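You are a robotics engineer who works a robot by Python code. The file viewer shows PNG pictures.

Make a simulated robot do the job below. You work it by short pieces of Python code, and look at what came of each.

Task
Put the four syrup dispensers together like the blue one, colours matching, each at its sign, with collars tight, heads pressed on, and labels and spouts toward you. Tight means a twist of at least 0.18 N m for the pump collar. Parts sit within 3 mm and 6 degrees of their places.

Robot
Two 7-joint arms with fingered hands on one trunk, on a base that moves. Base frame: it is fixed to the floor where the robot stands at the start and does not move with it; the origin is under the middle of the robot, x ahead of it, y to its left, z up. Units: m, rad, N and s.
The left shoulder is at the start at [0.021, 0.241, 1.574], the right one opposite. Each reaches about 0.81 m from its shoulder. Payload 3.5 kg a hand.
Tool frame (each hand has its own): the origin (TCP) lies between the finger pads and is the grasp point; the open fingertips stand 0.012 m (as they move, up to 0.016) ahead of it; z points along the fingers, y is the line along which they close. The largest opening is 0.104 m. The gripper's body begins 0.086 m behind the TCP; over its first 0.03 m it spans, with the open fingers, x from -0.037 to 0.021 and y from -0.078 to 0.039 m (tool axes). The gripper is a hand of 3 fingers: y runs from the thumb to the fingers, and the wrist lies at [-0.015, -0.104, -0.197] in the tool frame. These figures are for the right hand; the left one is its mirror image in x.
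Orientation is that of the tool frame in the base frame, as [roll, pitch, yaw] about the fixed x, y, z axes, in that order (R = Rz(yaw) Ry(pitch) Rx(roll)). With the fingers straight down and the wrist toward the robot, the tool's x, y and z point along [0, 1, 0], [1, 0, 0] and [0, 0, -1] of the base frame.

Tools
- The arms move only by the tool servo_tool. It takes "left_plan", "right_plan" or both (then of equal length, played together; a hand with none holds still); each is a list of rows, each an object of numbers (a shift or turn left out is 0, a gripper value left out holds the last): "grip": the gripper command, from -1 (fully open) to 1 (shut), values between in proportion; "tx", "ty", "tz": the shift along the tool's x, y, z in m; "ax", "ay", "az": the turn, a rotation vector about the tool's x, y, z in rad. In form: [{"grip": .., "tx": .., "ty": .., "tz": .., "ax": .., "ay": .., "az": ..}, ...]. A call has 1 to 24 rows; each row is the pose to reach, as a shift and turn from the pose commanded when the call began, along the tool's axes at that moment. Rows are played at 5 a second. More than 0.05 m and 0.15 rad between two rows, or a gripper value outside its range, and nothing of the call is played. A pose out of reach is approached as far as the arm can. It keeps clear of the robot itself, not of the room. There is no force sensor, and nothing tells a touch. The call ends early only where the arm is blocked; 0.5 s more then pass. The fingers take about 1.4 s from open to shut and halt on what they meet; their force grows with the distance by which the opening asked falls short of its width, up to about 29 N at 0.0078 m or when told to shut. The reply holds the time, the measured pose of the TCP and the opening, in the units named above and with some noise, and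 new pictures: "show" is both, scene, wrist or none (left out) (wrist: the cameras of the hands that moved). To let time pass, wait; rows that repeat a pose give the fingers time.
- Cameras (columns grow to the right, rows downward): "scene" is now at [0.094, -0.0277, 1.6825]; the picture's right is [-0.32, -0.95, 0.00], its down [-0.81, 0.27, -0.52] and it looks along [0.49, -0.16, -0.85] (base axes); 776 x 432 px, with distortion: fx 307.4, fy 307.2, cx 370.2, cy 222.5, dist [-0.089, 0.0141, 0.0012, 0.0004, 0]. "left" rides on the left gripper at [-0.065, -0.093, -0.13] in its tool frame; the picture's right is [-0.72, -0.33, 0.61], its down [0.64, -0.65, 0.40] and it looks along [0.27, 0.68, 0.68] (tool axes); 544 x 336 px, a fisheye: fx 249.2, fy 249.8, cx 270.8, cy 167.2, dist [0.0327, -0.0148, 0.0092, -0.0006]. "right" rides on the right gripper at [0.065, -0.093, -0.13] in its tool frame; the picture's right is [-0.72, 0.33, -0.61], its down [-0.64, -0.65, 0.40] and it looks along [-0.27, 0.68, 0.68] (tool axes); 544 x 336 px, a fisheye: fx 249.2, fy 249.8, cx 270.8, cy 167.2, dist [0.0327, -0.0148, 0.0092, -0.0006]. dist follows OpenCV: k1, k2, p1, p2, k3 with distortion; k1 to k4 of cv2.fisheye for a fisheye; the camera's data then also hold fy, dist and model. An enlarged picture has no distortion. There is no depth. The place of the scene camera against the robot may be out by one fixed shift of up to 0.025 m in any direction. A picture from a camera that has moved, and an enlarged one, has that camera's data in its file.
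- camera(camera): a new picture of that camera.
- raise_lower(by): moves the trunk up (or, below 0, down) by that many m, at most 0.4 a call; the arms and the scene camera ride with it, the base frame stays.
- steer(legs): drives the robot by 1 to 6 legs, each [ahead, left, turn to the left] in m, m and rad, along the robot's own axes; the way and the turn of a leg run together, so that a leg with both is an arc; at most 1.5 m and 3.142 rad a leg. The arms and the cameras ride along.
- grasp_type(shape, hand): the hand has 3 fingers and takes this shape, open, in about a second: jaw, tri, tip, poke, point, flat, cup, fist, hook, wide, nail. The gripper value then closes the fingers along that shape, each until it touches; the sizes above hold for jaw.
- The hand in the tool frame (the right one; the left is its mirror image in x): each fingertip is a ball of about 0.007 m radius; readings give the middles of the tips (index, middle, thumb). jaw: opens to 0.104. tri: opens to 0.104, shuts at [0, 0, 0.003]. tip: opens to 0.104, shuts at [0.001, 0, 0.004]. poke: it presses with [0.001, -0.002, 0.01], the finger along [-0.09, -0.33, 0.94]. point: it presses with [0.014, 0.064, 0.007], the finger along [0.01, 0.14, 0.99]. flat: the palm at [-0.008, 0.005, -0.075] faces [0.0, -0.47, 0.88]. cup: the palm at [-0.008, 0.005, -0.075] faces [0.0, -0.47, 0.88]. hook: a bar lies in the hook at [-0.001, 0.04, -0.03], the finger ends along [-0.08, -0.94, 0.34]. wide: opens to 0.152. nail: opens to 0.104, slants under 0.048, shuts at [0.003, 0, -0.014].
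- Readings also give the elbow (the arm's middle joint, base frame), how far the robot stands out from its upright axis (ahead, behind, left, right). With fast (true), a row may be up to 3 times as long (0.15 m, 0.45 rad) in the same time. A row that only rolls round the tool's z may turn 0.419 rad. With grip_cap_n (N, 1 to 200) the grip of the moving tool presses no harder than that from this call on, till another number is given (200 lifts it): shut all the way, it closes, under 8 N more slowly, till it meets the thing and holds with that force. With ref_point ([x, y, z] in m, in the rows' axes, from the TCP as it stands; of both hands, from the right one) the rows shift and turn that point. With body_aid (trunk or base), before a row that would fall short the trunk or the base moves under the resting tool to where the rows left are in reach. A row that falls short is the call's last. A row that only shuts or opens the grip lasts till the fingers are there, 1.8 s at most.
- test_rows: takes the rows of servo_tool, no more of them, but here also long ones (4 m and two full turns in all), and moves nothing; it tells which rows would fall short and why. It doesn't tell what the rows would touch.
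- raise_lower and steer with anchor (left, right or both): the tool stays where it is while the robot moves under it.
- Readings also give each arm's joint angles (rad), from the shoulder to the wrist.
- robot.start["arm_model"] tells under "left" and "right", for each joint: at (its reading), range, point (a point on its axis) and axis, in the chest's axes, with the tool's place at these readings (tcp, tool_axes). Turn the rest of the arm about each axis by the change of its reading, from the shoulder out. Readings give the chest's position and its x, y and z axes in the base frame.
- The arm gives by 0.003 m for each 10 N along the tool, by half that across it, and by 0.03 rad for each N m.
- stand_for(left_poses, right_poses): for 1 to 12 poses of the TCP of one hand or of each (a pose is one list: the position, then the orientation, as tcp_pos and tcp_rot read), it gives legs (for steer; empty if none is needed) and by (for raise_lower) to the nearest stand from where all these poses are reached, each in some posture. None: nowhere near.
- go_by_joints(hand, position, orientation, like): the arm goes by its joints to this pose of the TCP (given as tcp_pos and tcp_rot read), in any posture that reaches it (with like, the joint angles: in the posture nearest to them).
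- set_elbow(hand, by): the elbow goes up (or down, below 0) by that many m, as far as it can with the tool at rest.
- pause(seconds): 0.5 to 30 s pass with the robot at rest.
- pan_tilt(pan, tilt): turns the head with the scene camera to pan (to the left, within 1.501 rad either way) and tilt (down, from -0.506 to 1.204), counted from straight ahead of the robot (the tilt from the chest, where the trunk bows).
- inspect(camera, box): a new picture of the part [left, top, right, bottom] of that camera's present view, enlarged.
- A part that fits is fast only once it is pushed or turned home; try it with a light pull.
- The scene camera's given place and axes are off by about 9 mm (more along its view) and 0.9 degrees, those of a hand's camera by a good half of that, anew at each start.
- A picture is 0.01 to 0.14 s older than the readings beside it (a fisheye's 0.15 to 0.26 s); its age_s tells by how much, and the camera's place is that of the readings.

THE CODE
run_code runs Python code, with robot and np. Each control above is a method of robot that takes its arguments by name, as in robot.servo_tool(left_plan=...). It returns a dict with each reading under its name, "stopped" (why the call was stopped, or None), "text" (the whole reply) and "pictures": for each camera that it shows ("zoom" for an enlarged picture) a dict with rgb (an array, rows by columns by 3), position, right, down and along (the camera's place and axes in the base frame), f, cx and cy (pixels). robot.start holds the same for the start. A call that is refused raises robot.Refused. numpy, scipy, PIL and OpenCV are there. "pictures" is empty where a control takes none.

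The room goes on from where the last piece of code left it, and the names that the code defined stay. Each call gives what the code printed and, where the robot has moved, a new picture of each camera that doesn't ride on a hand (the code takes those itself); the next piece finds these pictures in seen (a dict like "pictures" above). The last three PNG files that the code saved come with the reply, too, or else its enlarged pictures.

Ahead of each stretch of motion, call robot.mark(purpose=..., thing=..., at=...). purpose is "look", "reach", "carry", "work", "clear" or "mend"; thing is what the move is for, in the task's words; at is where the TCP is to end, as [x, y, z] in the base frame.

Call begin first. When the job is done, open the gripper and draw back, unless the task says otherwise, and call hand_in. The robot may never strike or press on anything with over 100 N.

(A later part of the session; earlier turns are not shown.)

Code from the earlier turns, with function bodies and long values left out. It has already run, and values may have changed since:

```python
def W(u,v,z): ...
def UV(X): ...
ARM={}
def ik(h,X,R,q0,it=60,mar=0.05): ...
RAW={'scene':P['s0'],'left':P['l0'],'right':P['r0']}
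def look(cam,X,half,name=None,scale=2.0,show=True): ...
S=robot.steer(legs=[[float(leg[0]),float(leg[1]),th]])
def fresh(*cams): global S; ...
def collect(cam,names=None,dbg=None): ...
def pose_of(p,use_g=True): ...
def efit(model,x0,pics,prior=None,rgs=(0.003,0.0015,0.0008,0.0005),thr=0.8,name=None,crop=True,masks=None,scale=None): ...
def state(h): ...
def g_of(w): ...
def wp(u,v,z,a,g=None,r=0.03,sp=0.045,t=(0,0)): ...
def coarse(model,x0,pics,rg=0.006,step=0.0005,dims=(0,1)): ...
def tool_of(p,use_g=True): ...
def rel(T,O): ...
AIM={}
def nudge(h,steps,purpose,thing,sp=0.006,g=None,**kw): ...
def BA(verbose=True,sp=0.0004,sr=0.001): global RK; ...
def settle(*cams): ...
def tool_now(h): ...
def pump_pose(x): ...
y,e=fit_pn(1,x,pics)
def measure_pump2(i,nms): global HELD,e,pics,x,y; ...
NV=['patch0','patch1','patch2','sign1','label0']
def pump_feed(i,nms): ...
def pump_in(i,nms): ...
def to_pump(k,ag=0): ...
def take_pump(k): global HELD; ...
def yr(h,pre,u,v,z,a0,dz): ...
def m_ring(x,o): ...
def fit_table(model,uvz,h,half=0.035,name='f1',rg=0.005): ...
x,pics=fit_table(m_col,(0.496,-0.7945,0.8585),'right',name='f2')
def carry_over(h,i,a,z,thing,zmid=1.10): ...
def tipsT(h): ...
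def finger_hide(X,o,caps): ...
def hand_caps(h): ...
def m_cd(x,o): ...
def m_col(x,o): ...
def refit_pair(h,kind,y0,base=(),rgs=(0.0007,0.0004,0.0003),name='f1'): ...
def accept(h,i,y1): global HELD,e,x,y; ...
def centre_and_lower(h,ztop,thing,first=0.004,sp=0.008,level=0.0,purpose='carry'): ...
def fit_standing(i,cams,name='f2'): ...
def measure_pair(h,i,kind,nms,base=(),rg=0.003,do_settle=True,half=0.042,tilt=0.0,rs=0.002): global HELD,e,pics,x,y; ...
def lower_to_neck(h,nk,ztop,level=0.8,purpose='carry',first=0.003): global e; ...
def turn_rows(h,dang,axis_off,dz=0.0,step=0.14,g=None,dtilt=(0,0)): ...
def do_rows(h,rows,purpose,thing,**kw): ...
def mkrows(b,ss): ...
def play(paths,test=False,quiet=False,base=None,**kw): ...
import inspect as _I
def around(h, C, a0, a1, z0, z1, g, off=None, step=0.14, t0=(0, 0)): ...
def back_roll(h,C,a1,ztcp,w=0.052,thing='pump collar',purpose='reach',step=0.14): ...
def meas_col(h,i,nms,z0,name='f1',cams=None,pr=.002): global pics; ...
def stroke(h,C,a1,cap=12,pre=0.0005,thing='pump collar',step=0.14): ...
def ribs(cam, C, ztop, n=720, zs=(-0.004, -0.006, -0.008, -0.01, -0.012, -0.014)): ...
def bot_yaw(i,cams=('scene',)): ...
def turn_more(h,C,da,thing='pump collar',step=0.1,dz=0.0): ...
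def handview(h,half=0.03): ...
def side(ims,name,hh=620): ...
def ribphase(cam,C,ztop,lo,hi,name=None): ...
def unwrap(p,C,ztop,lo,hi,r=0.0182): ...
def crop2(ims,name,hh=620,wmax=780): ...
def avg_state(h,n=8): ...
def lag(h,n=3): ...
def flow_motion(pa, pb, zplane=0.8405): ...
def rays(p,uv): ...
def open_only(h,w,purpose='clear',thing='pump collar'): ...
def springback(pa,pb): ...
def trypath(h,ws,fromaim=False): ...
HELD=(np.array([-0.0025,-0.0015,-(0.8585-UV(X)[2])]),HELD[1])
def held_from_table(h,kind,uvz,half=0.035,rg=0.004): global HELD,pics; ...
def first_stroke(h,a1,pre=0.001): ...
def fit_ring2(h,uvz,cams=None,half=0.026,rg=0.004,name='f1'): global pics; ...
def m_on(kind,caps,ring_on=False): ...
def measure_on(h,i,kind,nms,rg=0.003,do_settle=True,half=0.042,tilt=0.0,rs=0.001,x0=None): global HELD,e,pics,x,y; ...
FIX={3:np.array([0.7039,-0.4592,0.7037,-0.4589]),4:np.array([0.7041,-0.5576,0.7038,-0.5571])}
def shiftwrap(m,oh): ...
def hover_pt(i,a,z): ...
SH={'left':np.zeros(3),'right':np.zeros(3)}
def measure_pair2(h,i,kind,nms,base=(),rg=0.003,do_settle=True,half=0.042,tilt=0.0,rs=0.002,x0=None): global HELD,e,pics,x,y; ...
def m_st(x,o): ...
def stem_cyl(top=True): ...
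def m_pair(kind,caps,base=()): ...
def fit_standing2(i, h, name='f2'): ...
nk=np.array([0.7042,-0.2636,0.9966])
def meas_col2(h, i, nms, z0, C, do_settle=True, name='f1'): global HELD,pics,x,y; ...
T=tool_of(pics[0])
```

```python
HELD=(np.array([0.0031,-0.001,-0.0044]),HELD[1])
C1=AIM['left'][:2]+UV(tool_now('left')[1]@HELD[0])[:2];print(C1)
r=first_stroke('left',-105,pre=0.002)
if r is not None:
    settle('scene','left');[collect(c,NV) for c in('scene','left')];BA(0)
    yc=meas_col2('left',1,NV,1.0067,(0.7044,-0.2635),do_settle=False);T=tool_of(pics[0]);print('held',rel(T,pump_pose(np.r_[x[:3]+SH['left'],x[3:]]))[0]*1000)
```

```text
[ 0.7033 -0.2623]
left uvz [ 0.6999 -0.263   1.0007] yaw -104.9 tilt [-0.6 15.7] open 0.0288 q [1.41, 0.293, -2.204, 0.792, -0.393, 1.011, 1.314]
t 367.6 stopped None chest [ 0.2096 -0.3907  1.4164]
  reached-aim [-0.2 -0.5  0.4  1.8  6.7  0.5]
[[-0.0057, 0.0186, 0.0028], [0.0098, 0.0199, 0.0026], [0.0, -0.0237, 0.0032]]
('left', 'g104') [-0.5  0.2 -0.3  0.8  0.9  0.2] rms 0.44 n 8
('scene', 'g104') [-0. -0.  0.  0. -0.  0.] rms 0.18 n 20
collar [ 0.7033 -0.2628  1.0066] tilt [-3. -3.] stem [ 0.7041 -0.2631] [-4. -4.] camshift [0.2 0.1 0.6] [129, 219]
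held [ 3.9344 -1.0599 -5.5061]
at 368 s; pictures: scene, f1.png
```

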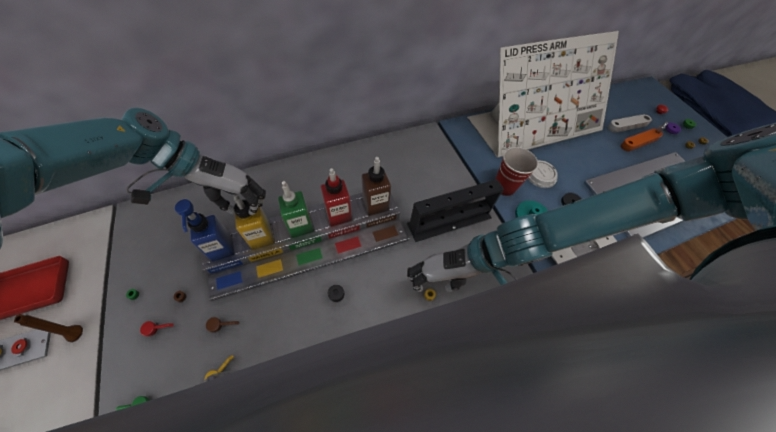

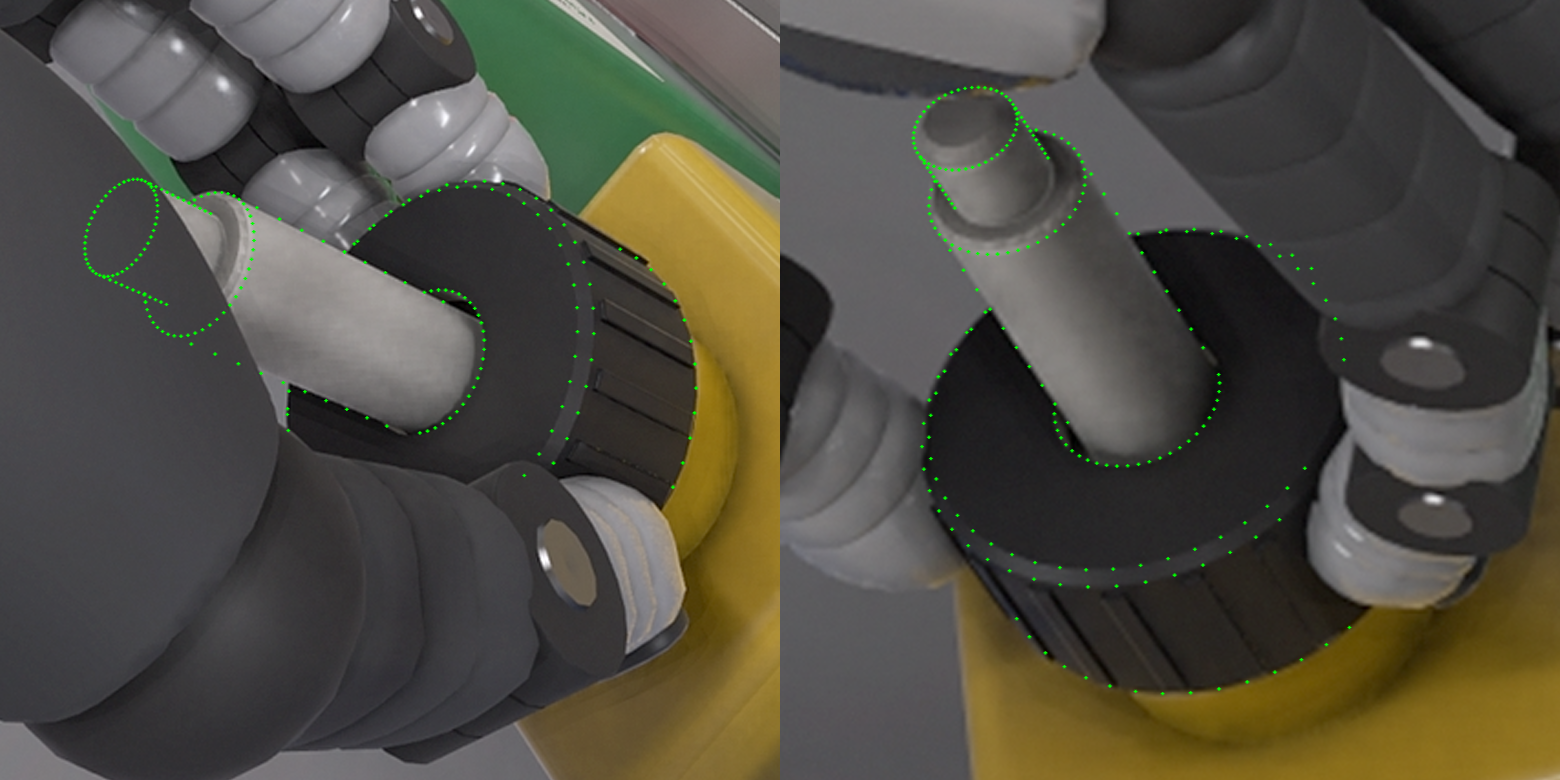

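```python
C1=np.array([0.7042,-0.2628])
r=back_roll('left',C1,95,1.0025)
r=r and stroke('left',C1,-105,pre=0.0)
r=r and back_roll('left',C1,95,1.001)
r=r and stroke('left',C1,-105,pre=0.0)
if r: yc=meas_col2('left',1,NV,1.0034,(0.7044,-0.2635));T=tool_of(pics[0]);print('held',rel(T,pump_pose(np.r_[x[:3]+SH['left'],x[3:]]))[0]*1000)
```

```text
left uvz [ 0.7063 -0.2618  1.0019] yaw 95.0 tilt [0.1 6. ] open 0.0516 q [1.237, -0.031, -1.758, 0.761, 1.08, -1.738, 2.553]
t 376.0 stopped None chest [ 0.2106 -0.391   1.4132]
  reached-aim [-0.4 -0.4 -0.6  0.3  0.1  6. ]
left uvz [ 0.7063 -0.2619  1.0019] yaw 94.9 tilt [1.2 5.1] open 0.0298 q [1.237, -0.031, -1.759, 0.764, 1.079, -1.738, 2.553]
t 377.5 stopped None chest [ 0.2106 -0.3911  1.4131]
[[-0.0061, 0.0196, 0.0039], [0.0113, 0.0211, 0.0042], [0.0002, -0.0237, 0.0027]]
left uvz [ 0.7017 -0.2629  1.0002] yaw -105.2 tilt [-0.1  1.1] open 0.0279 q [1.422, 0.298, -2.21, 0.822, -0.4, 0.99, 1.314]
t 383.8 stopped None chest [ 0.2107 -0.3903  1.4144]
  reached-aim [ 0.4  0.4 -0.6 -3.2 -0.1  1.1]
[[-0.006, 0.0192, 0.0037], [0.0112, 0.02, 0.0028], [-0.0005, -0.0224, 0.0028]]
left uvz [ 0.7056 -0.2624  1.0004] yaw 94.9 tilt [4.4 2.4] open 0.0509 q [1.229, -0.035, -1.751, 0.756, 1.063, -1.74, 2.553]
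t 391.6 stopped None chest [ 0.2106 -0.3904  1.4148]
  reached-aim [-1.1 -1.  -0.6 -1.7  4.4  2.4]
left uvz [ 0.7065 -0.2622  0.9998] yaw 94.7 tilt [1.3 3.1] open 0.0296 q [1.229, -0.033, -1.751, 0.757, 1.063, -1.737, 2.552]
t 393.1 stopped None chest [ 0.2109 -0.3907  1.4148]
[[-0.0065, 0.0197, 0.003], [0.0106, 0.021, 0.0033], [0.0, -0.0241, 0.0034]]
left uvz [ 0.6996 -0.2634  0.9978] yaw -105.1 tilt [3.  1.3] open 0.0282 q [1.415, 0.302, -2.187, 0.819, -0.428, 0.993, 1.323]
t 399.6 stopped None chest [ 0.2104 -0.3902  1.4118]
  reached-aim [-1.8 -0.1 -1.5 -2.2  3.   1.3]
[[-0.0056, 0.0197, 0.0043], [0.0106, 0.021, 0.0033], [-0.0005, -0.0229, 0.0034]]
('left', 'g105') [-0.8 -0.  -0.1  0.1  1.4 -0.8] rms 0.21 n 8
('scene', 'g105') [-0.   0.   0.   0.1  0.1 -0.3] rms 0.18 n 20
collar [ 0.7021 -0.2648  1.0059] tilt [9. 3.] stem [ 0.7029 -0.2651] [ 4. -1.] camshift [ 1.9  1.8 -1.6] [113, 195]
held [ 3.7194 -1.3751 -6.0016]
at 400 s; pictures: scene, f1.png
```

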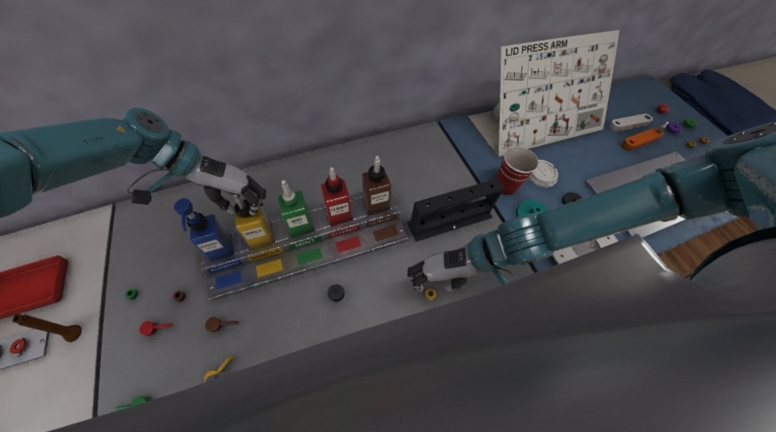

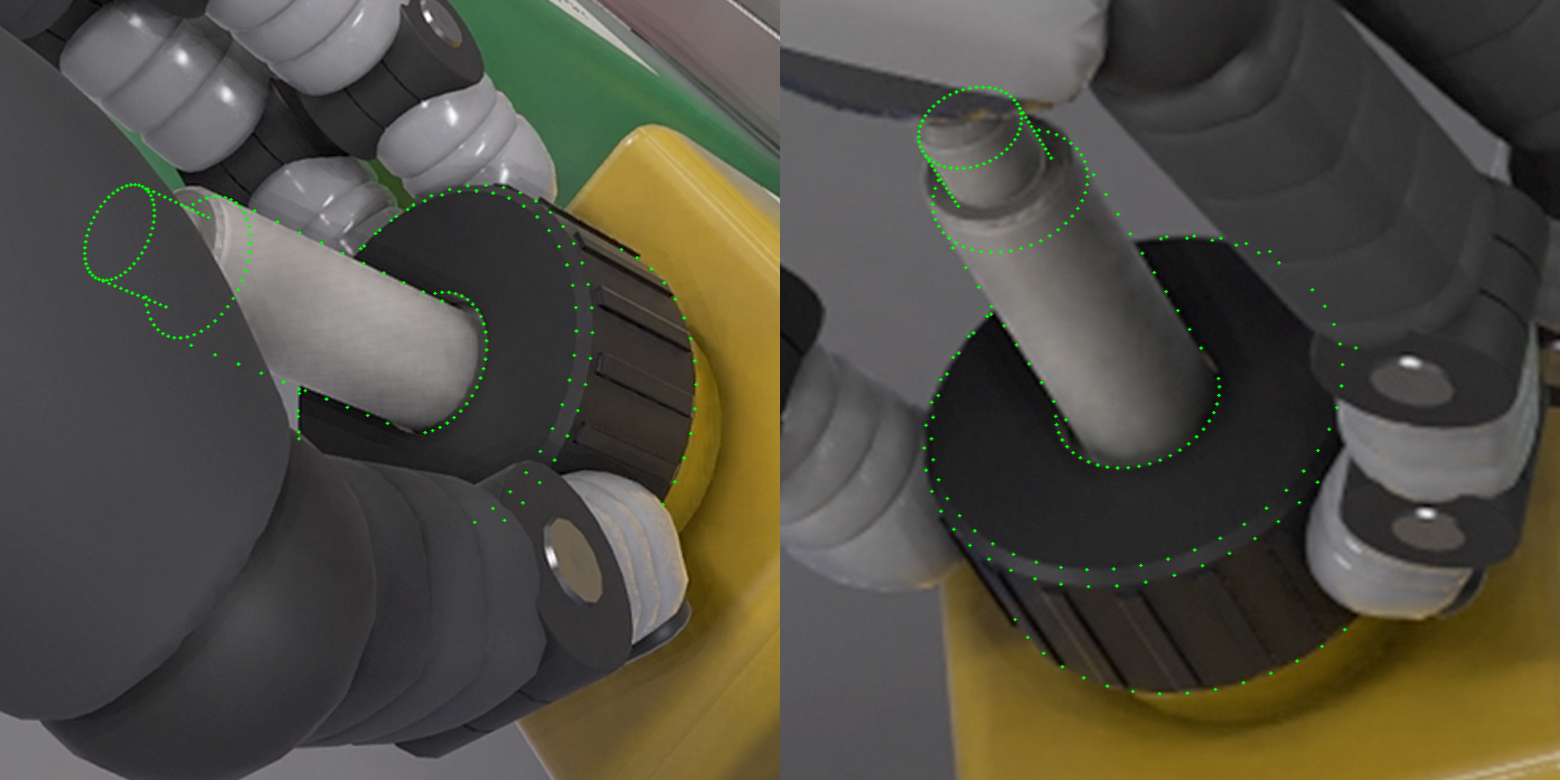

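```python
r=back_roll('left',C1,95,0.9995)
yc=meas_col2('left',1,NV,1.0034,(0.7044,-0.2635));T=tool_of(pics[0]);print('held',rel(T,pump_pose(np.r_[x[:3]+SH['left'],x[3:]]))[0]*1000);bot_yaw(1)
```

```text
left uvz [ 0.7077 -0.2623  0.998 ] yaw 95.0 tilt [-1.   4.9] open 0.0515 q [1.236, -0.042, -1.77, 0.744, 1.089, -1.726, 2.552]
t 407.6 stopped None chest [ 0.2096 -0.3897  1.413 ]
  reached-aim [ 1.1 -0.9 -1.5 -0.7 -1.   4.9]
('scene', 'g106') [-0.   0.   0.1  0.2  0.1 -0.3] rms 0.23 n 20
collar [ 0.7041 -0.2632  1.003 ] tilt [ 1. -1.] stem [ 0.7046 -0.2635] [ 1. -2.] camshift [-1.3 -0.   0.7] [158, 235]
held [ 3.9863 -0.4763 -5.1296]
bottle 1 neck [ 0.7043 -0.2633  0.9965] yaw -1.8 tilt [2. 6.] [133]
at 408 s; pictures: scene, f1.png
```

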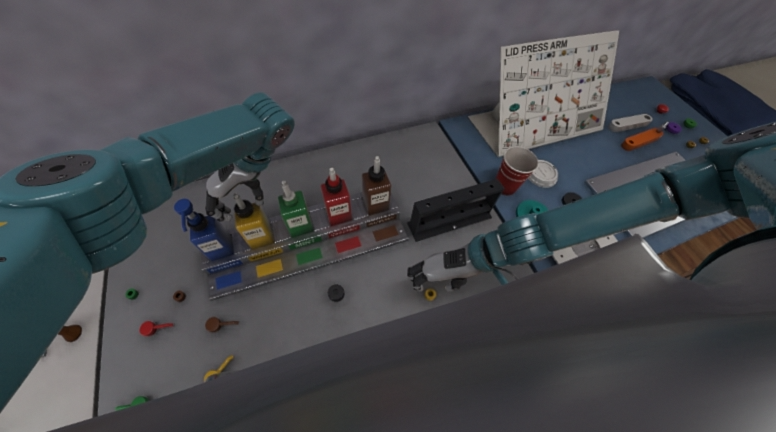

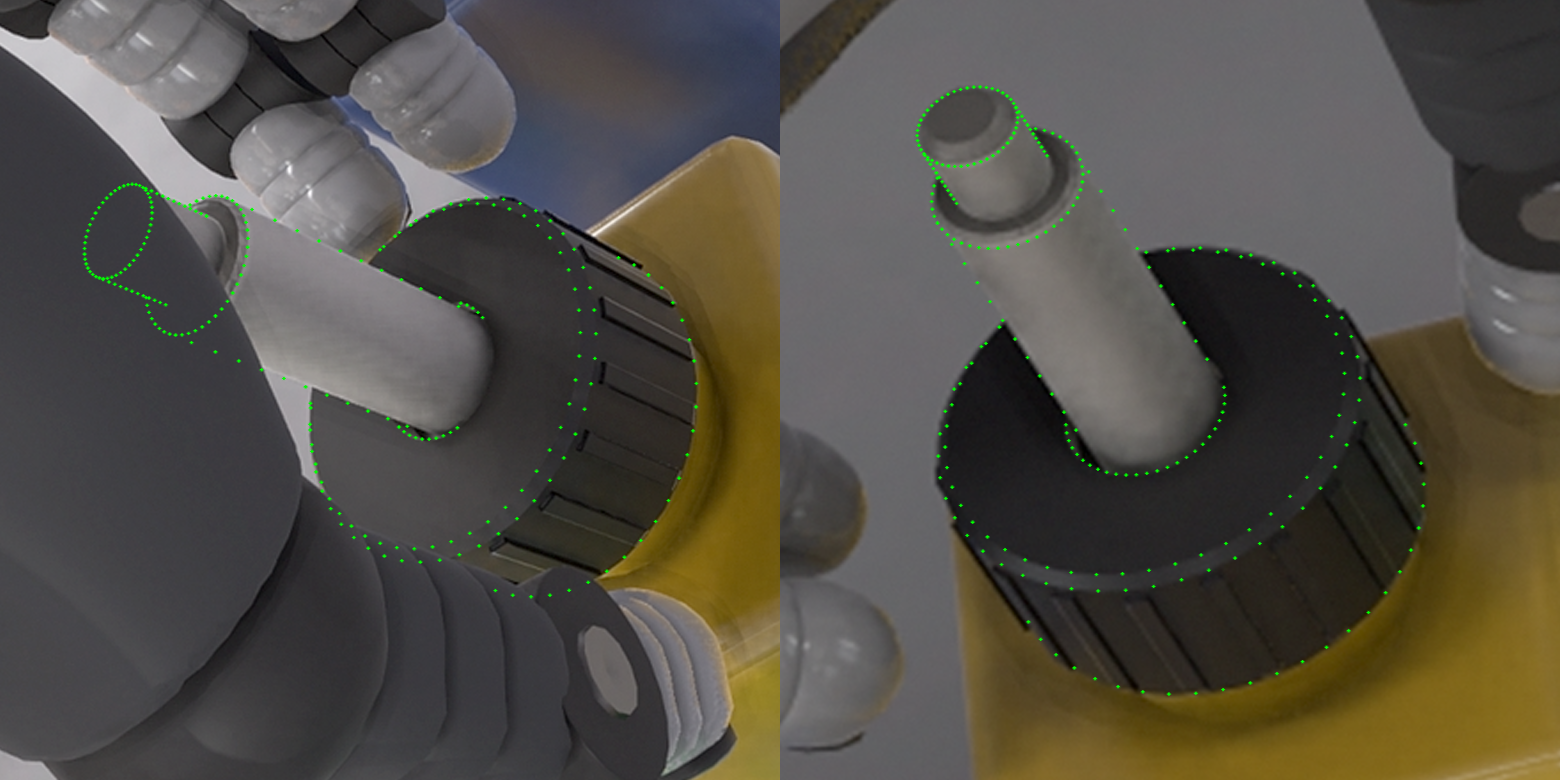

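```python
r=stroke('left',C1,-62,cap=27,pre=0.0)
lag('left',1);fresh('scene','left');bot_yaw(1)
v1=handview('left');sA=look('scene',W(*C1,0.995),0.03);crop2([v1,sA],'b')
```

```text
left uvz [ 0.708  -0.2623  0.9979] yaw 94.8 tilt [1.2 5.1] open 0.028 q [1.236, -0.04, -1.772, 0.745, 1.087, -1.726, 2.55]
t 409.6 stopped None chest [ 0.2096 -0.3899  1.413 ]
[[-0.0056, 0.0203, 0.0045], [0.0111, 0.0214, 0.0037], [-0.0005, -0.0219, 0.003]]
left uvz [ 0.7025 -0.2649  0.9979] yaw -61.7 tilt [2.2 3.5] open 0.0246 q [1.648, 0.372, -2.548, 1.358, 0.126, 0.18, 1.583]
t 414.6 stopped None chest [ 0.2097 -0.3904  1.416 ]
  reached-aim [ 0.   0.1 -0.3  5.3  2.2  3.5]
[[-0.0046, 0.0193, 0.004], [0.0125, 0.0204, 0.004], [-0.0035, -0.0206, 0.0031]]
lag [-0.1  0.3 -0.3 -0.7  3.2  1.7] sd [0. 0. 0. 0. 0. 0.] tips [[-4.6, 19.3, 4.0], [12.5, 20.4, 4.0], [-3.5, -20.6, 3.1]]
bottle 1 neck [ 0.7046 -0.2635  0.9967] yaw -2.0 tilt [ 2. 10.] [117]
at 415 s; pictures: scene, b.png
```

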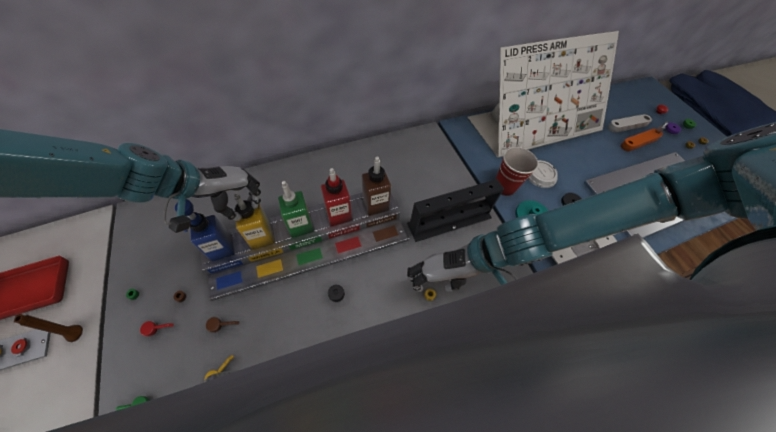

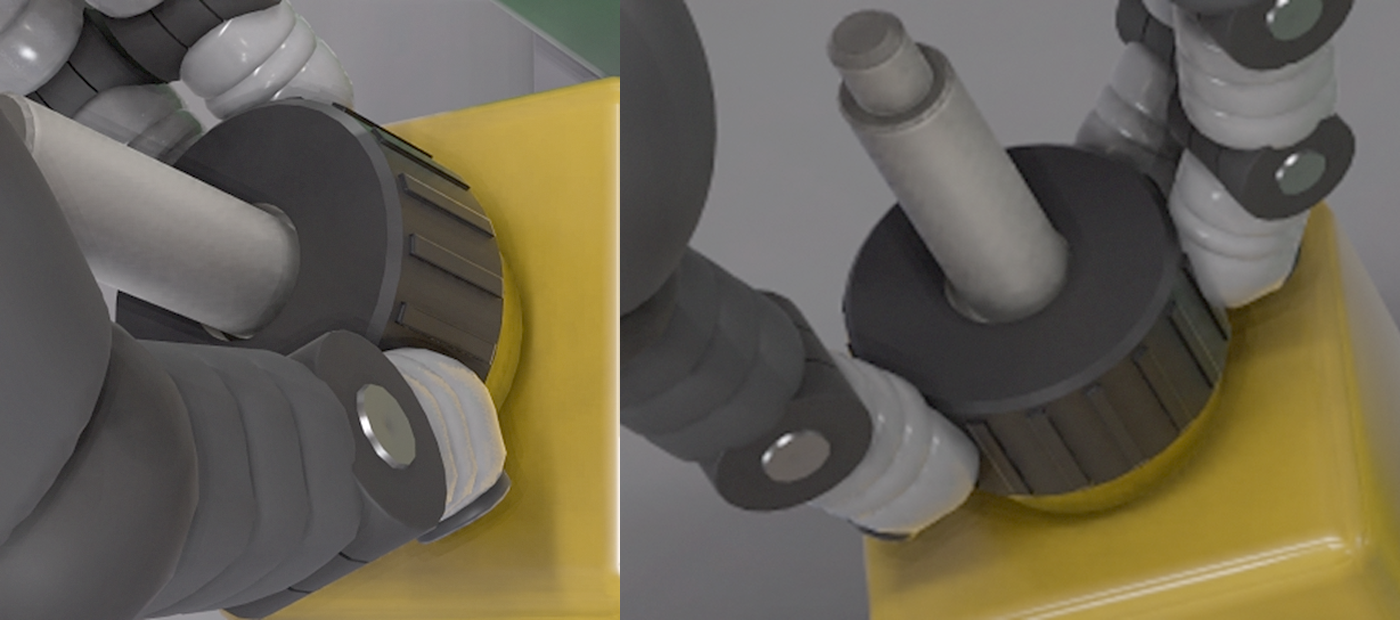

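```python
turn_more('left',C1,-10,step=0.05);lag('left',2);fresh('scene','left');pa=RAW['left'];bot_yaw(1)
v2=handview('left');sB=look('scene',W(*C1,0.995),0.03);crop2([v1,v2],'b');crop2([sA,sB],'c')
```

```text
left uvz [ 0.7005 -0.2645  0.9976] yaw -71.5 tilt [ 5.  -0.4] open 0.024 q [1.623, 0.375, -2.51, 1.278, -0.005, 0.342, 1.559]
t 416.4 stopped None chest [ 0.2101 -0.3915  1.4132]
  reached-aim [-1.6  0.3 -0.6  8.8  5.  -0.4]
[[-0.0046, 0.0193, 0.004], [0.0125, 0.0204, 0.004], [-0.0021, -0.0204, 0.003]]
lag [-1.7  0.2 -0.6 10.8  5.  -0.4] sd [0.1 0.  0.  0.  0.  0. ] tips [[-4.6, 19.3, 4.0], [12.5, 20.4, 4.0], [-1.6, -20.5, 3.1]]
bottle 1 neck [ 0.7047 -0.2638  0.9967] yaw -2.1 tilt [ 4. 11.] [125]
at 417 s; pictures: scene, b.png, c.png
```

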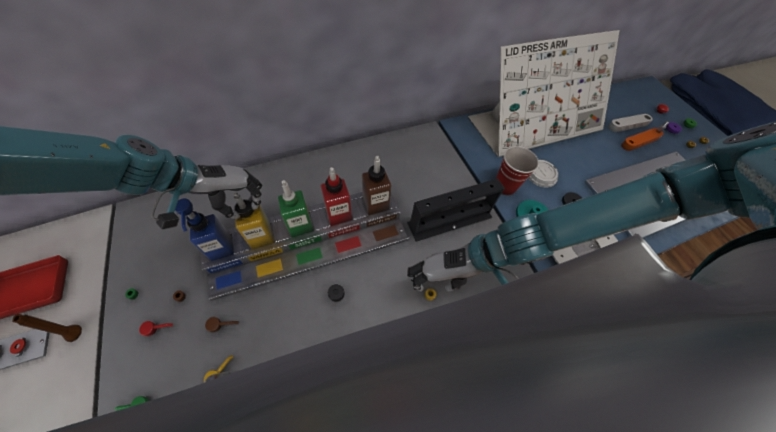

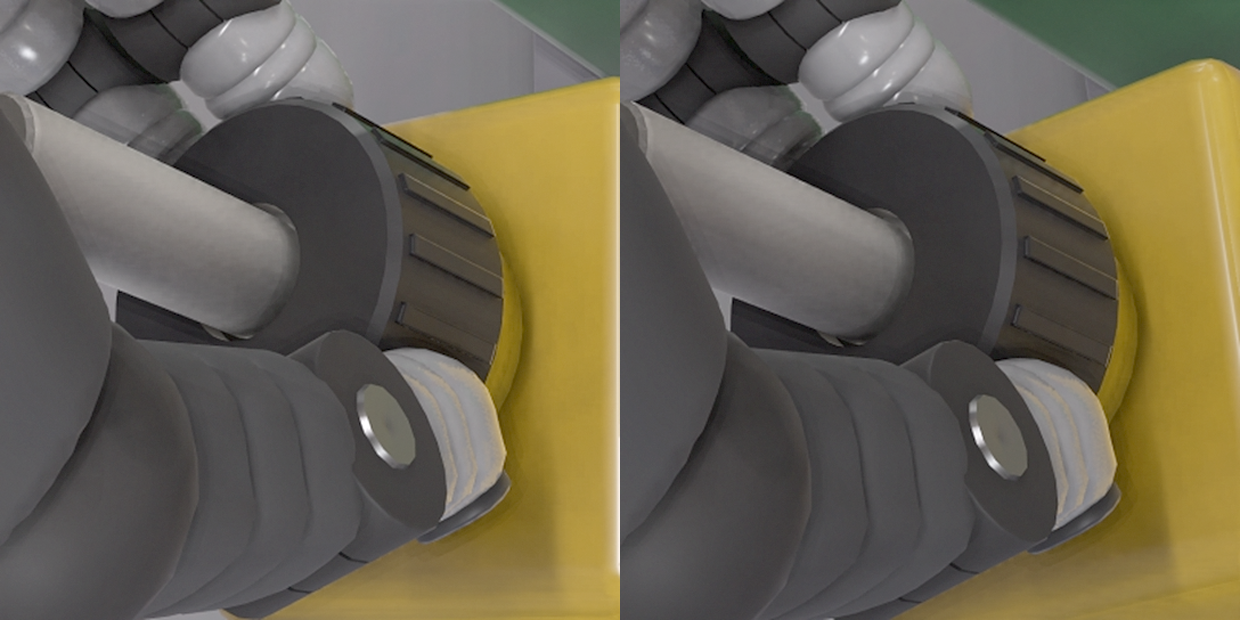

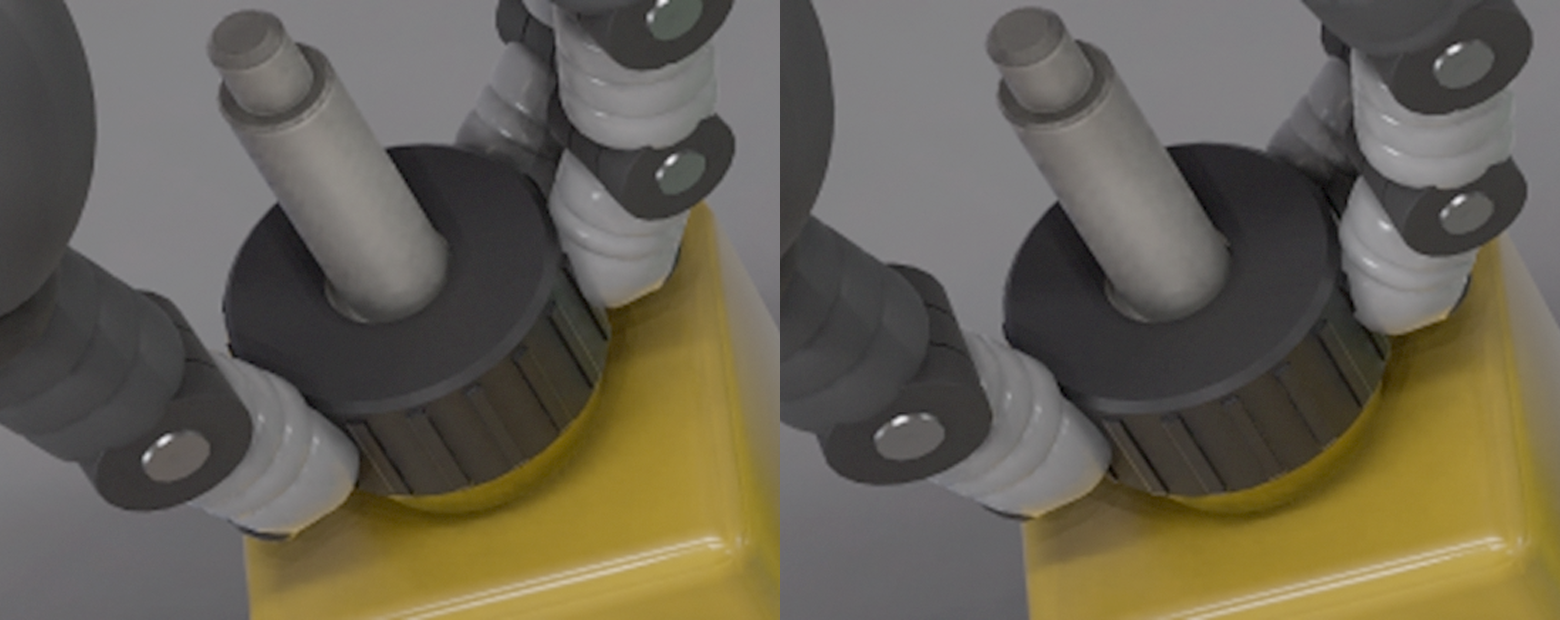

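```python
turn_more('left',C1,-4,step=0.04);lag('left',1);fresh('scene','left');pa=RAW['left'];v3=handview('left')
open_only('left',0.058);settle('left','scene');pb=RAW['left']
print(np.round((state('left')-AIM['left'])*1000,1));springback(pa,pb)
[collect(c,NV) for c in('scene','left')];BA(0)
yc=meas_col2('left',1,NV,1.0022,(0.7044,-0.2635),do_settle=False);bot_yaw(1);crop2([v2,v3],'b')
```

```text
left uvz [ 0.7006 -0.2647  0.9976] yaw -75.2 tilt [3.9 3.1] open 0.0246 q [1.595, 0.386, -2.459, 1.234, -0.113, 0.414, 1.587]
t 418.3 stopped None chest [ 0.21   -0.3915  1.413 ]
  reached-aim [-1.4 -0.1 -0.6 14.6  3.9  3.1]
[[-0.0046, 0.0193, 0.004], [0.0113, 0.0199, 0.0039], [-0.0014, -0.0222, 0.0027]]
lag [-0.9 -0.8 -0.4 12.7  2.3  1.6] sd [0. 0. 0. 0. 0. 0.] tips [[-8.2, 16.7, 3.1], [11.2, 21.5, 4.3], [1.5, -20.9, 3.0]]
left uvz [ 0.7014 -0.2659  0.9969] yaw -76.3 tilt [3.3 1.8] open 0.0585 q [1.592, 0.382, -2.454, 1.223, -0.117, 0.429, 1.576]
t 420.4 stopped None chest [ 0.2104 -0.3916  1.4129]
[[-0.0058, 0.0361, 0.004], [0.0105, 0.0366, 0.0036], [-0.0002, -0.0372, 0.0018]]
[-0.6 -1.3 -1.2 -0.3  3.2  1.8]
spring-back mrad [14.5 14.7 14.8] n 24
('left', 'g110') [-0.3  0.  -0.1  0.   0.6  0.6] rms 0.43 n 8
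('scene', 'g110') [-0.   0.   0.1  0.2  0.1 -0.2] rms 0.22 n 20
collar [ 0.7036 -0.2634  1.0022] tilt [2. 1.] stem [ 0.7043 -0.2636] [-0.  3.] camshift [-0.1  0.3  0.8] [155, 253]
bottle 1 neck [ 0.7037 -0.2634  0.9968] yaw -1.4 tilt [1. 7.] [128]
at 421 s; pictures: scene, f1.png, b.png
```

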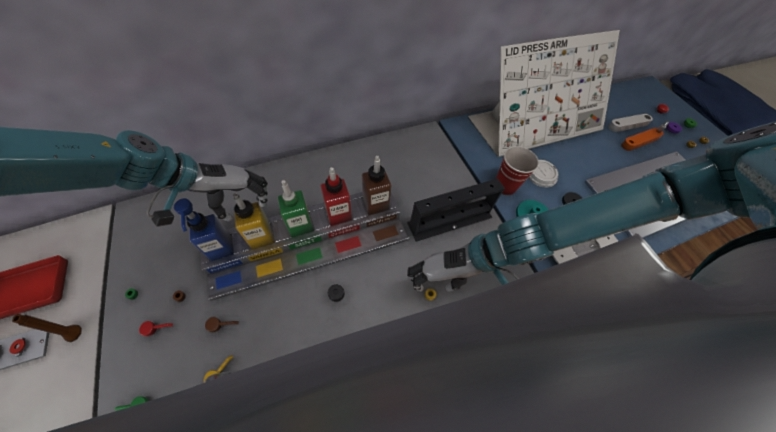

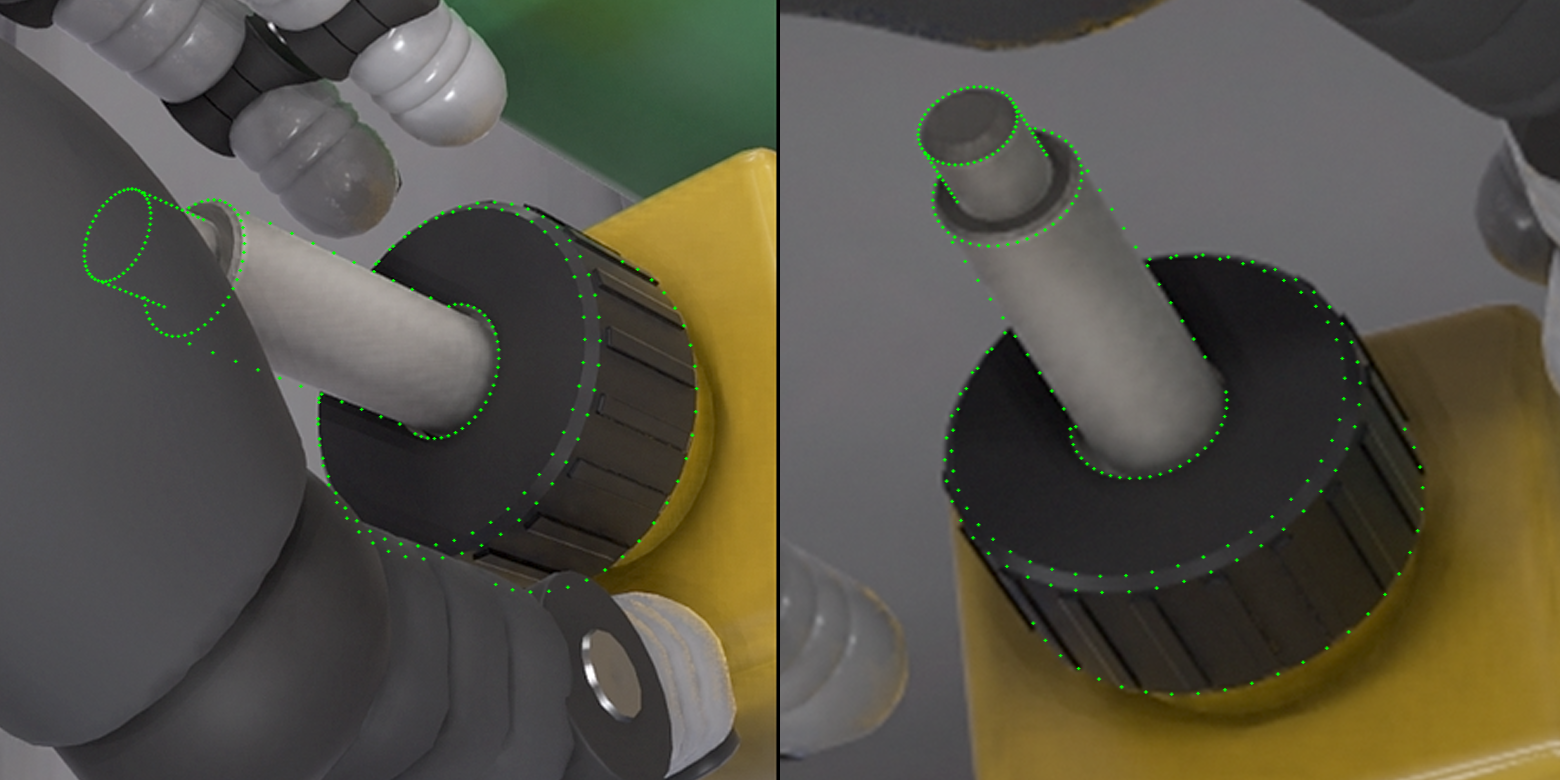

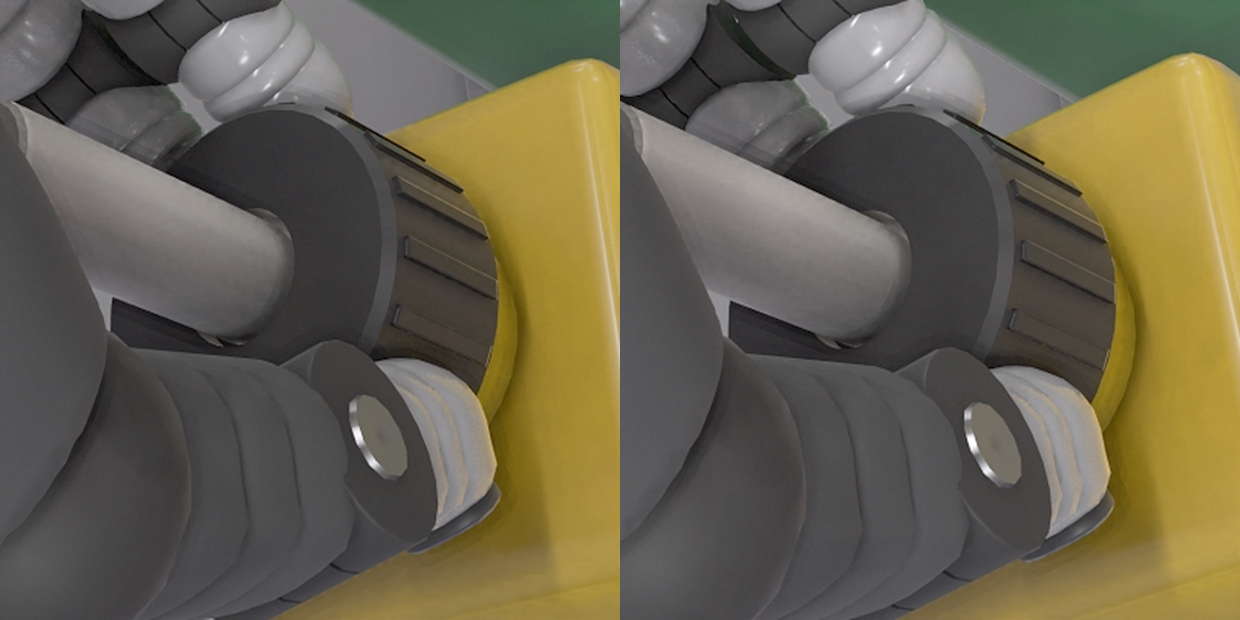

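```python
FIX[1]=np.array([0.7043,-0.2636,0.7036,-0.2634])
s=state('left');upL=wp(s[0],s[1],1.075,-76,r=0.015,sp=0.03,g=g_of(0.06))
def toC1(a): return [upL,wp(0.60,-0.335,1.085,-65,r=0.06),wp(0.5163,-0.397,1.0,a,r=0.05),wp(0.5163,-0.397,0.925,a)]
for a in (-60,-45,-30): print(a,trypath('left',toC1(a)+[wp(0.5163,-0.397,0.854,a)]))
for a1,a0 in ((60,-95),(70,-100),(80,-105),(90,-110)):
    print('M',a1,a0,trypath('left',toC1(-45)+[wp(0.55,-0.39,1.05,-20),wp(0.7033,-0.3608,1.095,a1,r=0.015),wp(0.7033,-0.3608,1.0,a1),wp(0.7033,-0.3608,1.0,a0)]))
```

```text
-60 ('every row is in reach', 14)
-45 ('left hand would fall short: row 9, 10, 11, 12, 13, 14 (row 9: joint 5, 7 at its end (1 is at the shoulder); short by 0.009 m and 0.017 rad; another posture of the arm reaches the last pose; with body_aid the robot looks for a place from which the rows are in r', 14)
-30 ('left hand would fall short: row 9, 10, 11, 12, 13, 14, 15 (row 9: joint 5, 7 at its end (1 is at the shoulder); short by 0.014 m and 0.07 rad; another posture of the arm reaches the last pose; with body_aid the robot looks for a place from which the rows are i', 15)
M 60 -95 ('left hand would fall short: row 5, 6, 7, 8, 9, 10, 11, 12, 13, 14, 15, 16, 17, 18, 19, 20 (row 5: joint 5, 7 at its end (1 is at the shoulder); short by 0.021 m and 0.052 rad; another posture of the arm reaches the last pose; with body_aid the robot looks for ', 46)
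M 70 -100 ('left hand would fall short: row 5, 6, 7, 8, 9, 10, 11, 12, 13, 14, 15, 16, 17, 18, 19 (row 5: joint 5, 7 at its end (1 is at the shoulder); short by 0.022 m and 0.052 rad; another posture of the arm reaches the last pose; with body_aid the robot looks for a pl', 49)
M 80 -105 ('left hand would fall short: row 5, 6, 7, 8, 9, 10, 11, 12, 13, 14, 15, 16, 17, 18, 19 (row 5: joint 5, 7 at its end (1 is at the shoulder); short by 0.054 m and 0.07 rad; another posture of the arm reaches the last pose; with body_aid the robot looks for a pla', 52)
M 90 -110 ('left hand would fall short: row 5, 6, 7, 8, 9, 10, 11, 12, 13, 14, 15, 16, 17, 18, 19, 20 (row 5: joint 5, 7 at its end (1 is at the shoulder); short by 0.054 m and 0.07 rad; another posture of the arm reaches the last pose; with body_aid the robot looks for a', 55)
at 421 s; pictures: scene
```

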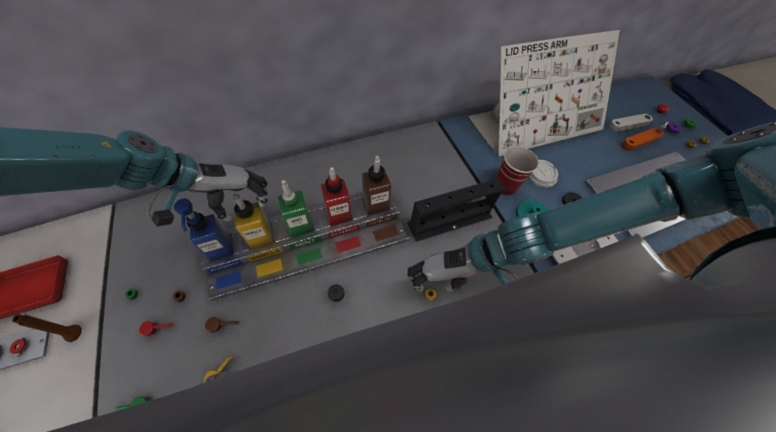

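```python
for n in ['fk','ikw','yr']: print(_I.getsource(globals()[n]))
for j in robot.start['arm_model']['left']['joints']: print(j)
print(S['left_elbow'] if 'left_elbow' in S else [k for k in S])
for a in (-60,-70,-80):
  for a1,a0 in ((60,-95),(75,-100),(90,-105)):
    print('M',a,a1,a0,trypath('left',toC1(a)+[wp(0.5163,-0.397,0.854,a,r=0.001),wp(0.53,-0.395,1.0,a),wp(0.64,-0.38,1.09,a+20),wp(0.7033,-0.3608,1.095,a1,r=0.015),wp(0.7033,-0.3608,1.0,a1),wp(0.7033,-0.3608,1.0,a0)]))
```

```text
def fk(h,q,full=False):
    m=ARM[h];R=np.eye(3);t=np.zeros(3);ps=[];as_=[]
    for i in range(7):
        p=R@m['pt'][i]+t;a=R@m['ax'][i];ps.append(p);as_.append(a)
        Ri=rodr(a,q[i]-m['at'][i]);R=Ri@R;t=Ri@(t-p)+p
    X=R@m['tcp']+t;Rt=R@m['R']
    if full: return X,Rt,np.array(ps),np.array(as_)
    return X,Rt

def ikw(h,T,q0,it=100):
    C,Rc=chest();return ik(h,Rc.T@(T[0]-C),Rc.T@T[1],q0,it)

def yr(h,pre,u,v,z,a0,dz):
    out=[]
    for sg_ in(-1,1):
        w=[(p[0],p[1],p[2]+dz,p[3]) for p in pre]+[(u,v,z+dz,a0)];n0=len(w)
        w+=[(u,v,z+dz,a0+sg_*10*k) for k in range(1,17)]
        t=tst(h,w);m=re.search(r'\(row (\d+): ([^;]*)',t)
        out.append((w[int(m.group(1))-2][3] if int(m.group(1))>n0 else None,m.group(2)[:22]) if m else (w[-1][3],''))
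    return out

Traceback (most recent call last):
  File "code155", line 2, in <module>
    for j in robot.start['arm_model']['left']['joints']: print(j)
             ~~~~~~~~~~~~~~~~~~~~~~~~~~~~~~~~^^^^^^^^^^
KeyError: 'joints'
at 421 s; pictures: none, as the robot has not moved
```

```python
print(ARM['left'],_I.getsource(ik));print([k for k in S])
for a in (-60,-70,-80):
  for a1,a0 in ((60,-95),(75,-100),(90,-105)):
    print('M',a,a1,a0,trypath('left',toC1(a)+[wp(0.5163,-0.397,0.854,a,r=0.001),wp(0.53,-0.395,1.0,a),wp(0.64,-0.38,1.09,a+20),wp(0.7033,-0.3608,1.095,a1,r=0.015),wp(0.7033,-0.3608,1.0,a1),wp(0.7033,-0.3608,1.0,a0)]))
```

```text
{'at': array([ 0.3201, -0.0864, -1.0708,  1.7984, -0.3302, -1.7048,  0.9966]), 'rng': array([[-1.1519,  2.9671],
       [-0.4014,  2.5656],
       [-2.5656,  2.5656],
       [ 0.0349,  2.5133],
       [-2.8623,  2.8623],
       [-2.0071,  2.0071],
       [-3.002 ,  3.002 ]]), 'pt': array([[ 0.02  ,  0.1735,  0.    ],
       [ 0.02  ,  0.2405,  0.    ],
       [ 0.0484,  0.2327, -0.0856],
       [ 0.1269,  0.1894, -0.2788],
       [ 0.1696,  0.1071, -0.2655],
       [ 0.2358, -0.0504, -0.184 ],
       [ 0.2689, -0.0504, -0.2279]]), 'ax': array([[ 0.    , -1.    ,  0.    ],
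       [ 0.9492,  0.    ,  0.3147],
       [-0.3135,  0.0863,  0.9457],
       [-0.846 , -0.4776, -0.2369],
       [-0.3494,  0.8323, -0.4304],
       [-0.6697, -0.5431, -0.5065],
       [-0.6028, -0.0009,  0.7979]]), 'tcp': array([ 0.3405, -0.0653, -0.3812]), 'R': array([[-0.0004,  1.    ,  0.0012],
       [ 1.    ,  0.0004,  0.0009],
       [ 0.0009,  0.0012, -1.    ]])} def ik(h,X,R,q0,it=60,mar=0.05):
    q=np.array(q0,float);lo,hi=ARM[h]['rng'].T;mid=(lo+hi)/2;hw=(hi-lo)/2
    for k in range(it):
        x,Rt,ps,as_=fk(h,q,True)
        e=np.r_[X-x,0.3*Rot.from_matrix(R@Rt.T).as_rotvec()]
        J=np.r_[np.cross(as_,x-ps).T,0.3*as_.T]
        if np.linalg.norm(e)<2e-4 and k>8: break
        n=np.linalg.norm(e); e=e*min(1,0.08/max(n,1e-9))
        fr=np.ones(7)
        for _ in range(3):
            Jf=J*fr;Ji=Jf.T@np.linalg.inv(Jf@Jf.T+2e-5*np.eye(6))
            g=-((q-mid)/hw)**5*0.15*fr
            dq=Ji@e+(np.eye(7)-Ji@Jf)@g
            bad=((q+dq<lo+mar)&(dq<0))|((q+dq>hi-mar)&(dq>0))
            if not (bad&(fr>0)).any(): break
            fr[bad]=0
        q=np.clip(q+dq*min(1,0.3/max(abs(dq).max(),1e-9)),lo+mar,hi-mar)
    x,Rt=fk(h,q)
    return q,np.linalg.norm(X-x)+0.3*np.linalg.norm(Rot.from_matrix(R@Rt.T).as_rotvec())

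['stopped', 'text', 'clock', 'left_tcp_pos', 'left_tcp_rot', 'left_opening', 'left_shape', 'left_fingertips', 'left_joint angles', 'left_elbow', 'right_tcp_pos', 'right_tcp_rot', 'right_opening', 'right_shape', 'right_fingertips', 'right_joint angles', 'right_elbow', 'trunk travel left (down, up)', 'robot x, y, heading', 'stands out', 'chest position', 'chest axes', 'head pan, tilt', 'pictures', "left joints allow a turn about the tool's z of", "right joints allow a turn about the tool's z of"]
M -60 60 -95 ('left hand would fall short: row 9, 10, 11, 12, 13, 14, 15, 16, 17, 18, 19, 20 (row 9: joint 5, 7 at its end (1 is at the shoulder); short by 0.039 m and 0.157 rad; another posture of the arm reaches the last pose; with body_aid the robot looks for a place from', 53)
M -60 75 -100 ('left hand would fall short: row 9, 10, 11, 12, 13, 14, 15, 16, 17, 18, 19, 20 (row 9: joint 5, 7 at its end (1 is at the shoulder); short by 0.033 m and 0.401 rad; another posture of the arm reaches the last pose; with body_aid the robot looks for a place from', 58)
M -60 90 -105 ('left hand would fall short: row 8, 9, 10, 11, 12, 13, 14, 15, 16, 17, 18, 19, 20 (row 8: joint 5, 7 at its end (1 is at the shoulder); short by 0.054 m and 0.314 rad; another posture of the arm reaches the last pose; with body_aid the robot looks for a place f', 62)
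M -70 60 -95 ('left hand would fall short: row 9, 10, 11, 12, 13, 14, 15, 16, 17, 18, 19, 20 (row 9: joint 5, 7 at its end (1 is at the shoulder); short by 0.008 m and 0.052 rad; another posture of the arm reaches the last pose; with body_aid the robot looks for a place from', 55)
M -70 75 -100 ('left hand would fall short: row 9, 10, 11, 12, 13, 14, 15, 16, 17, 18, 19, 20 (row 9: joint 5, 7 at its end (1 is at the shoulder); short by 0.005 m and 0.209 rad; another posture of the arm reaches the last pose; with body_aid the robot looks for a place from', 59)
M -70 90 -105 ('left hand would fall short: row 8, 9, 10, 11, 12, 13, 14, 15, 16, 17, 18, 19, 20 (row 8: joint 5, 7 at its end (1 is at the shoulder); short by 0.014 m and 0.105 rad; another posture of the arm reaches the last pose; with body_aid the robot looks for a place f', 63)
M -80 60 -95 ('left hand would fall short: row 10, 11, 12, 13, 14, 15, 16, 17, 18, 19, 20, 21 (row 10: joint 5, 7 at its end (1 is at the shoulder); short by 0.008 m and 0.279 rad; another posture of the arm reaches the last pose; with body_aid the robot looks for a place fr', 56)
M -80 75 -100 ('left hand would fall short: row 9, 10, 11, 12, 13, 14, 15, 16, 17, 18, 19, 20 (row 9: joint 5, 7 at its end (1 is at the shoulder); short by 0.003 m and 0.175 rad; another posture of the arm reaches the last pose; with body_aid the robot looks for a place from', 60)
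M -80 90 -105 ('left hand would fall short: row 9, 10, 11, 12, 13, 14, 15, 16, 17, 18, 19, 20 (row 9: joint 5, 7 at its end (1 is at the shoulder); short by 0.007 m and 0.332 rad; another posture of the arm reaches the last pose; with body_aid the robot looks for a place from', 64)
at 421 s; pictures: scene
```

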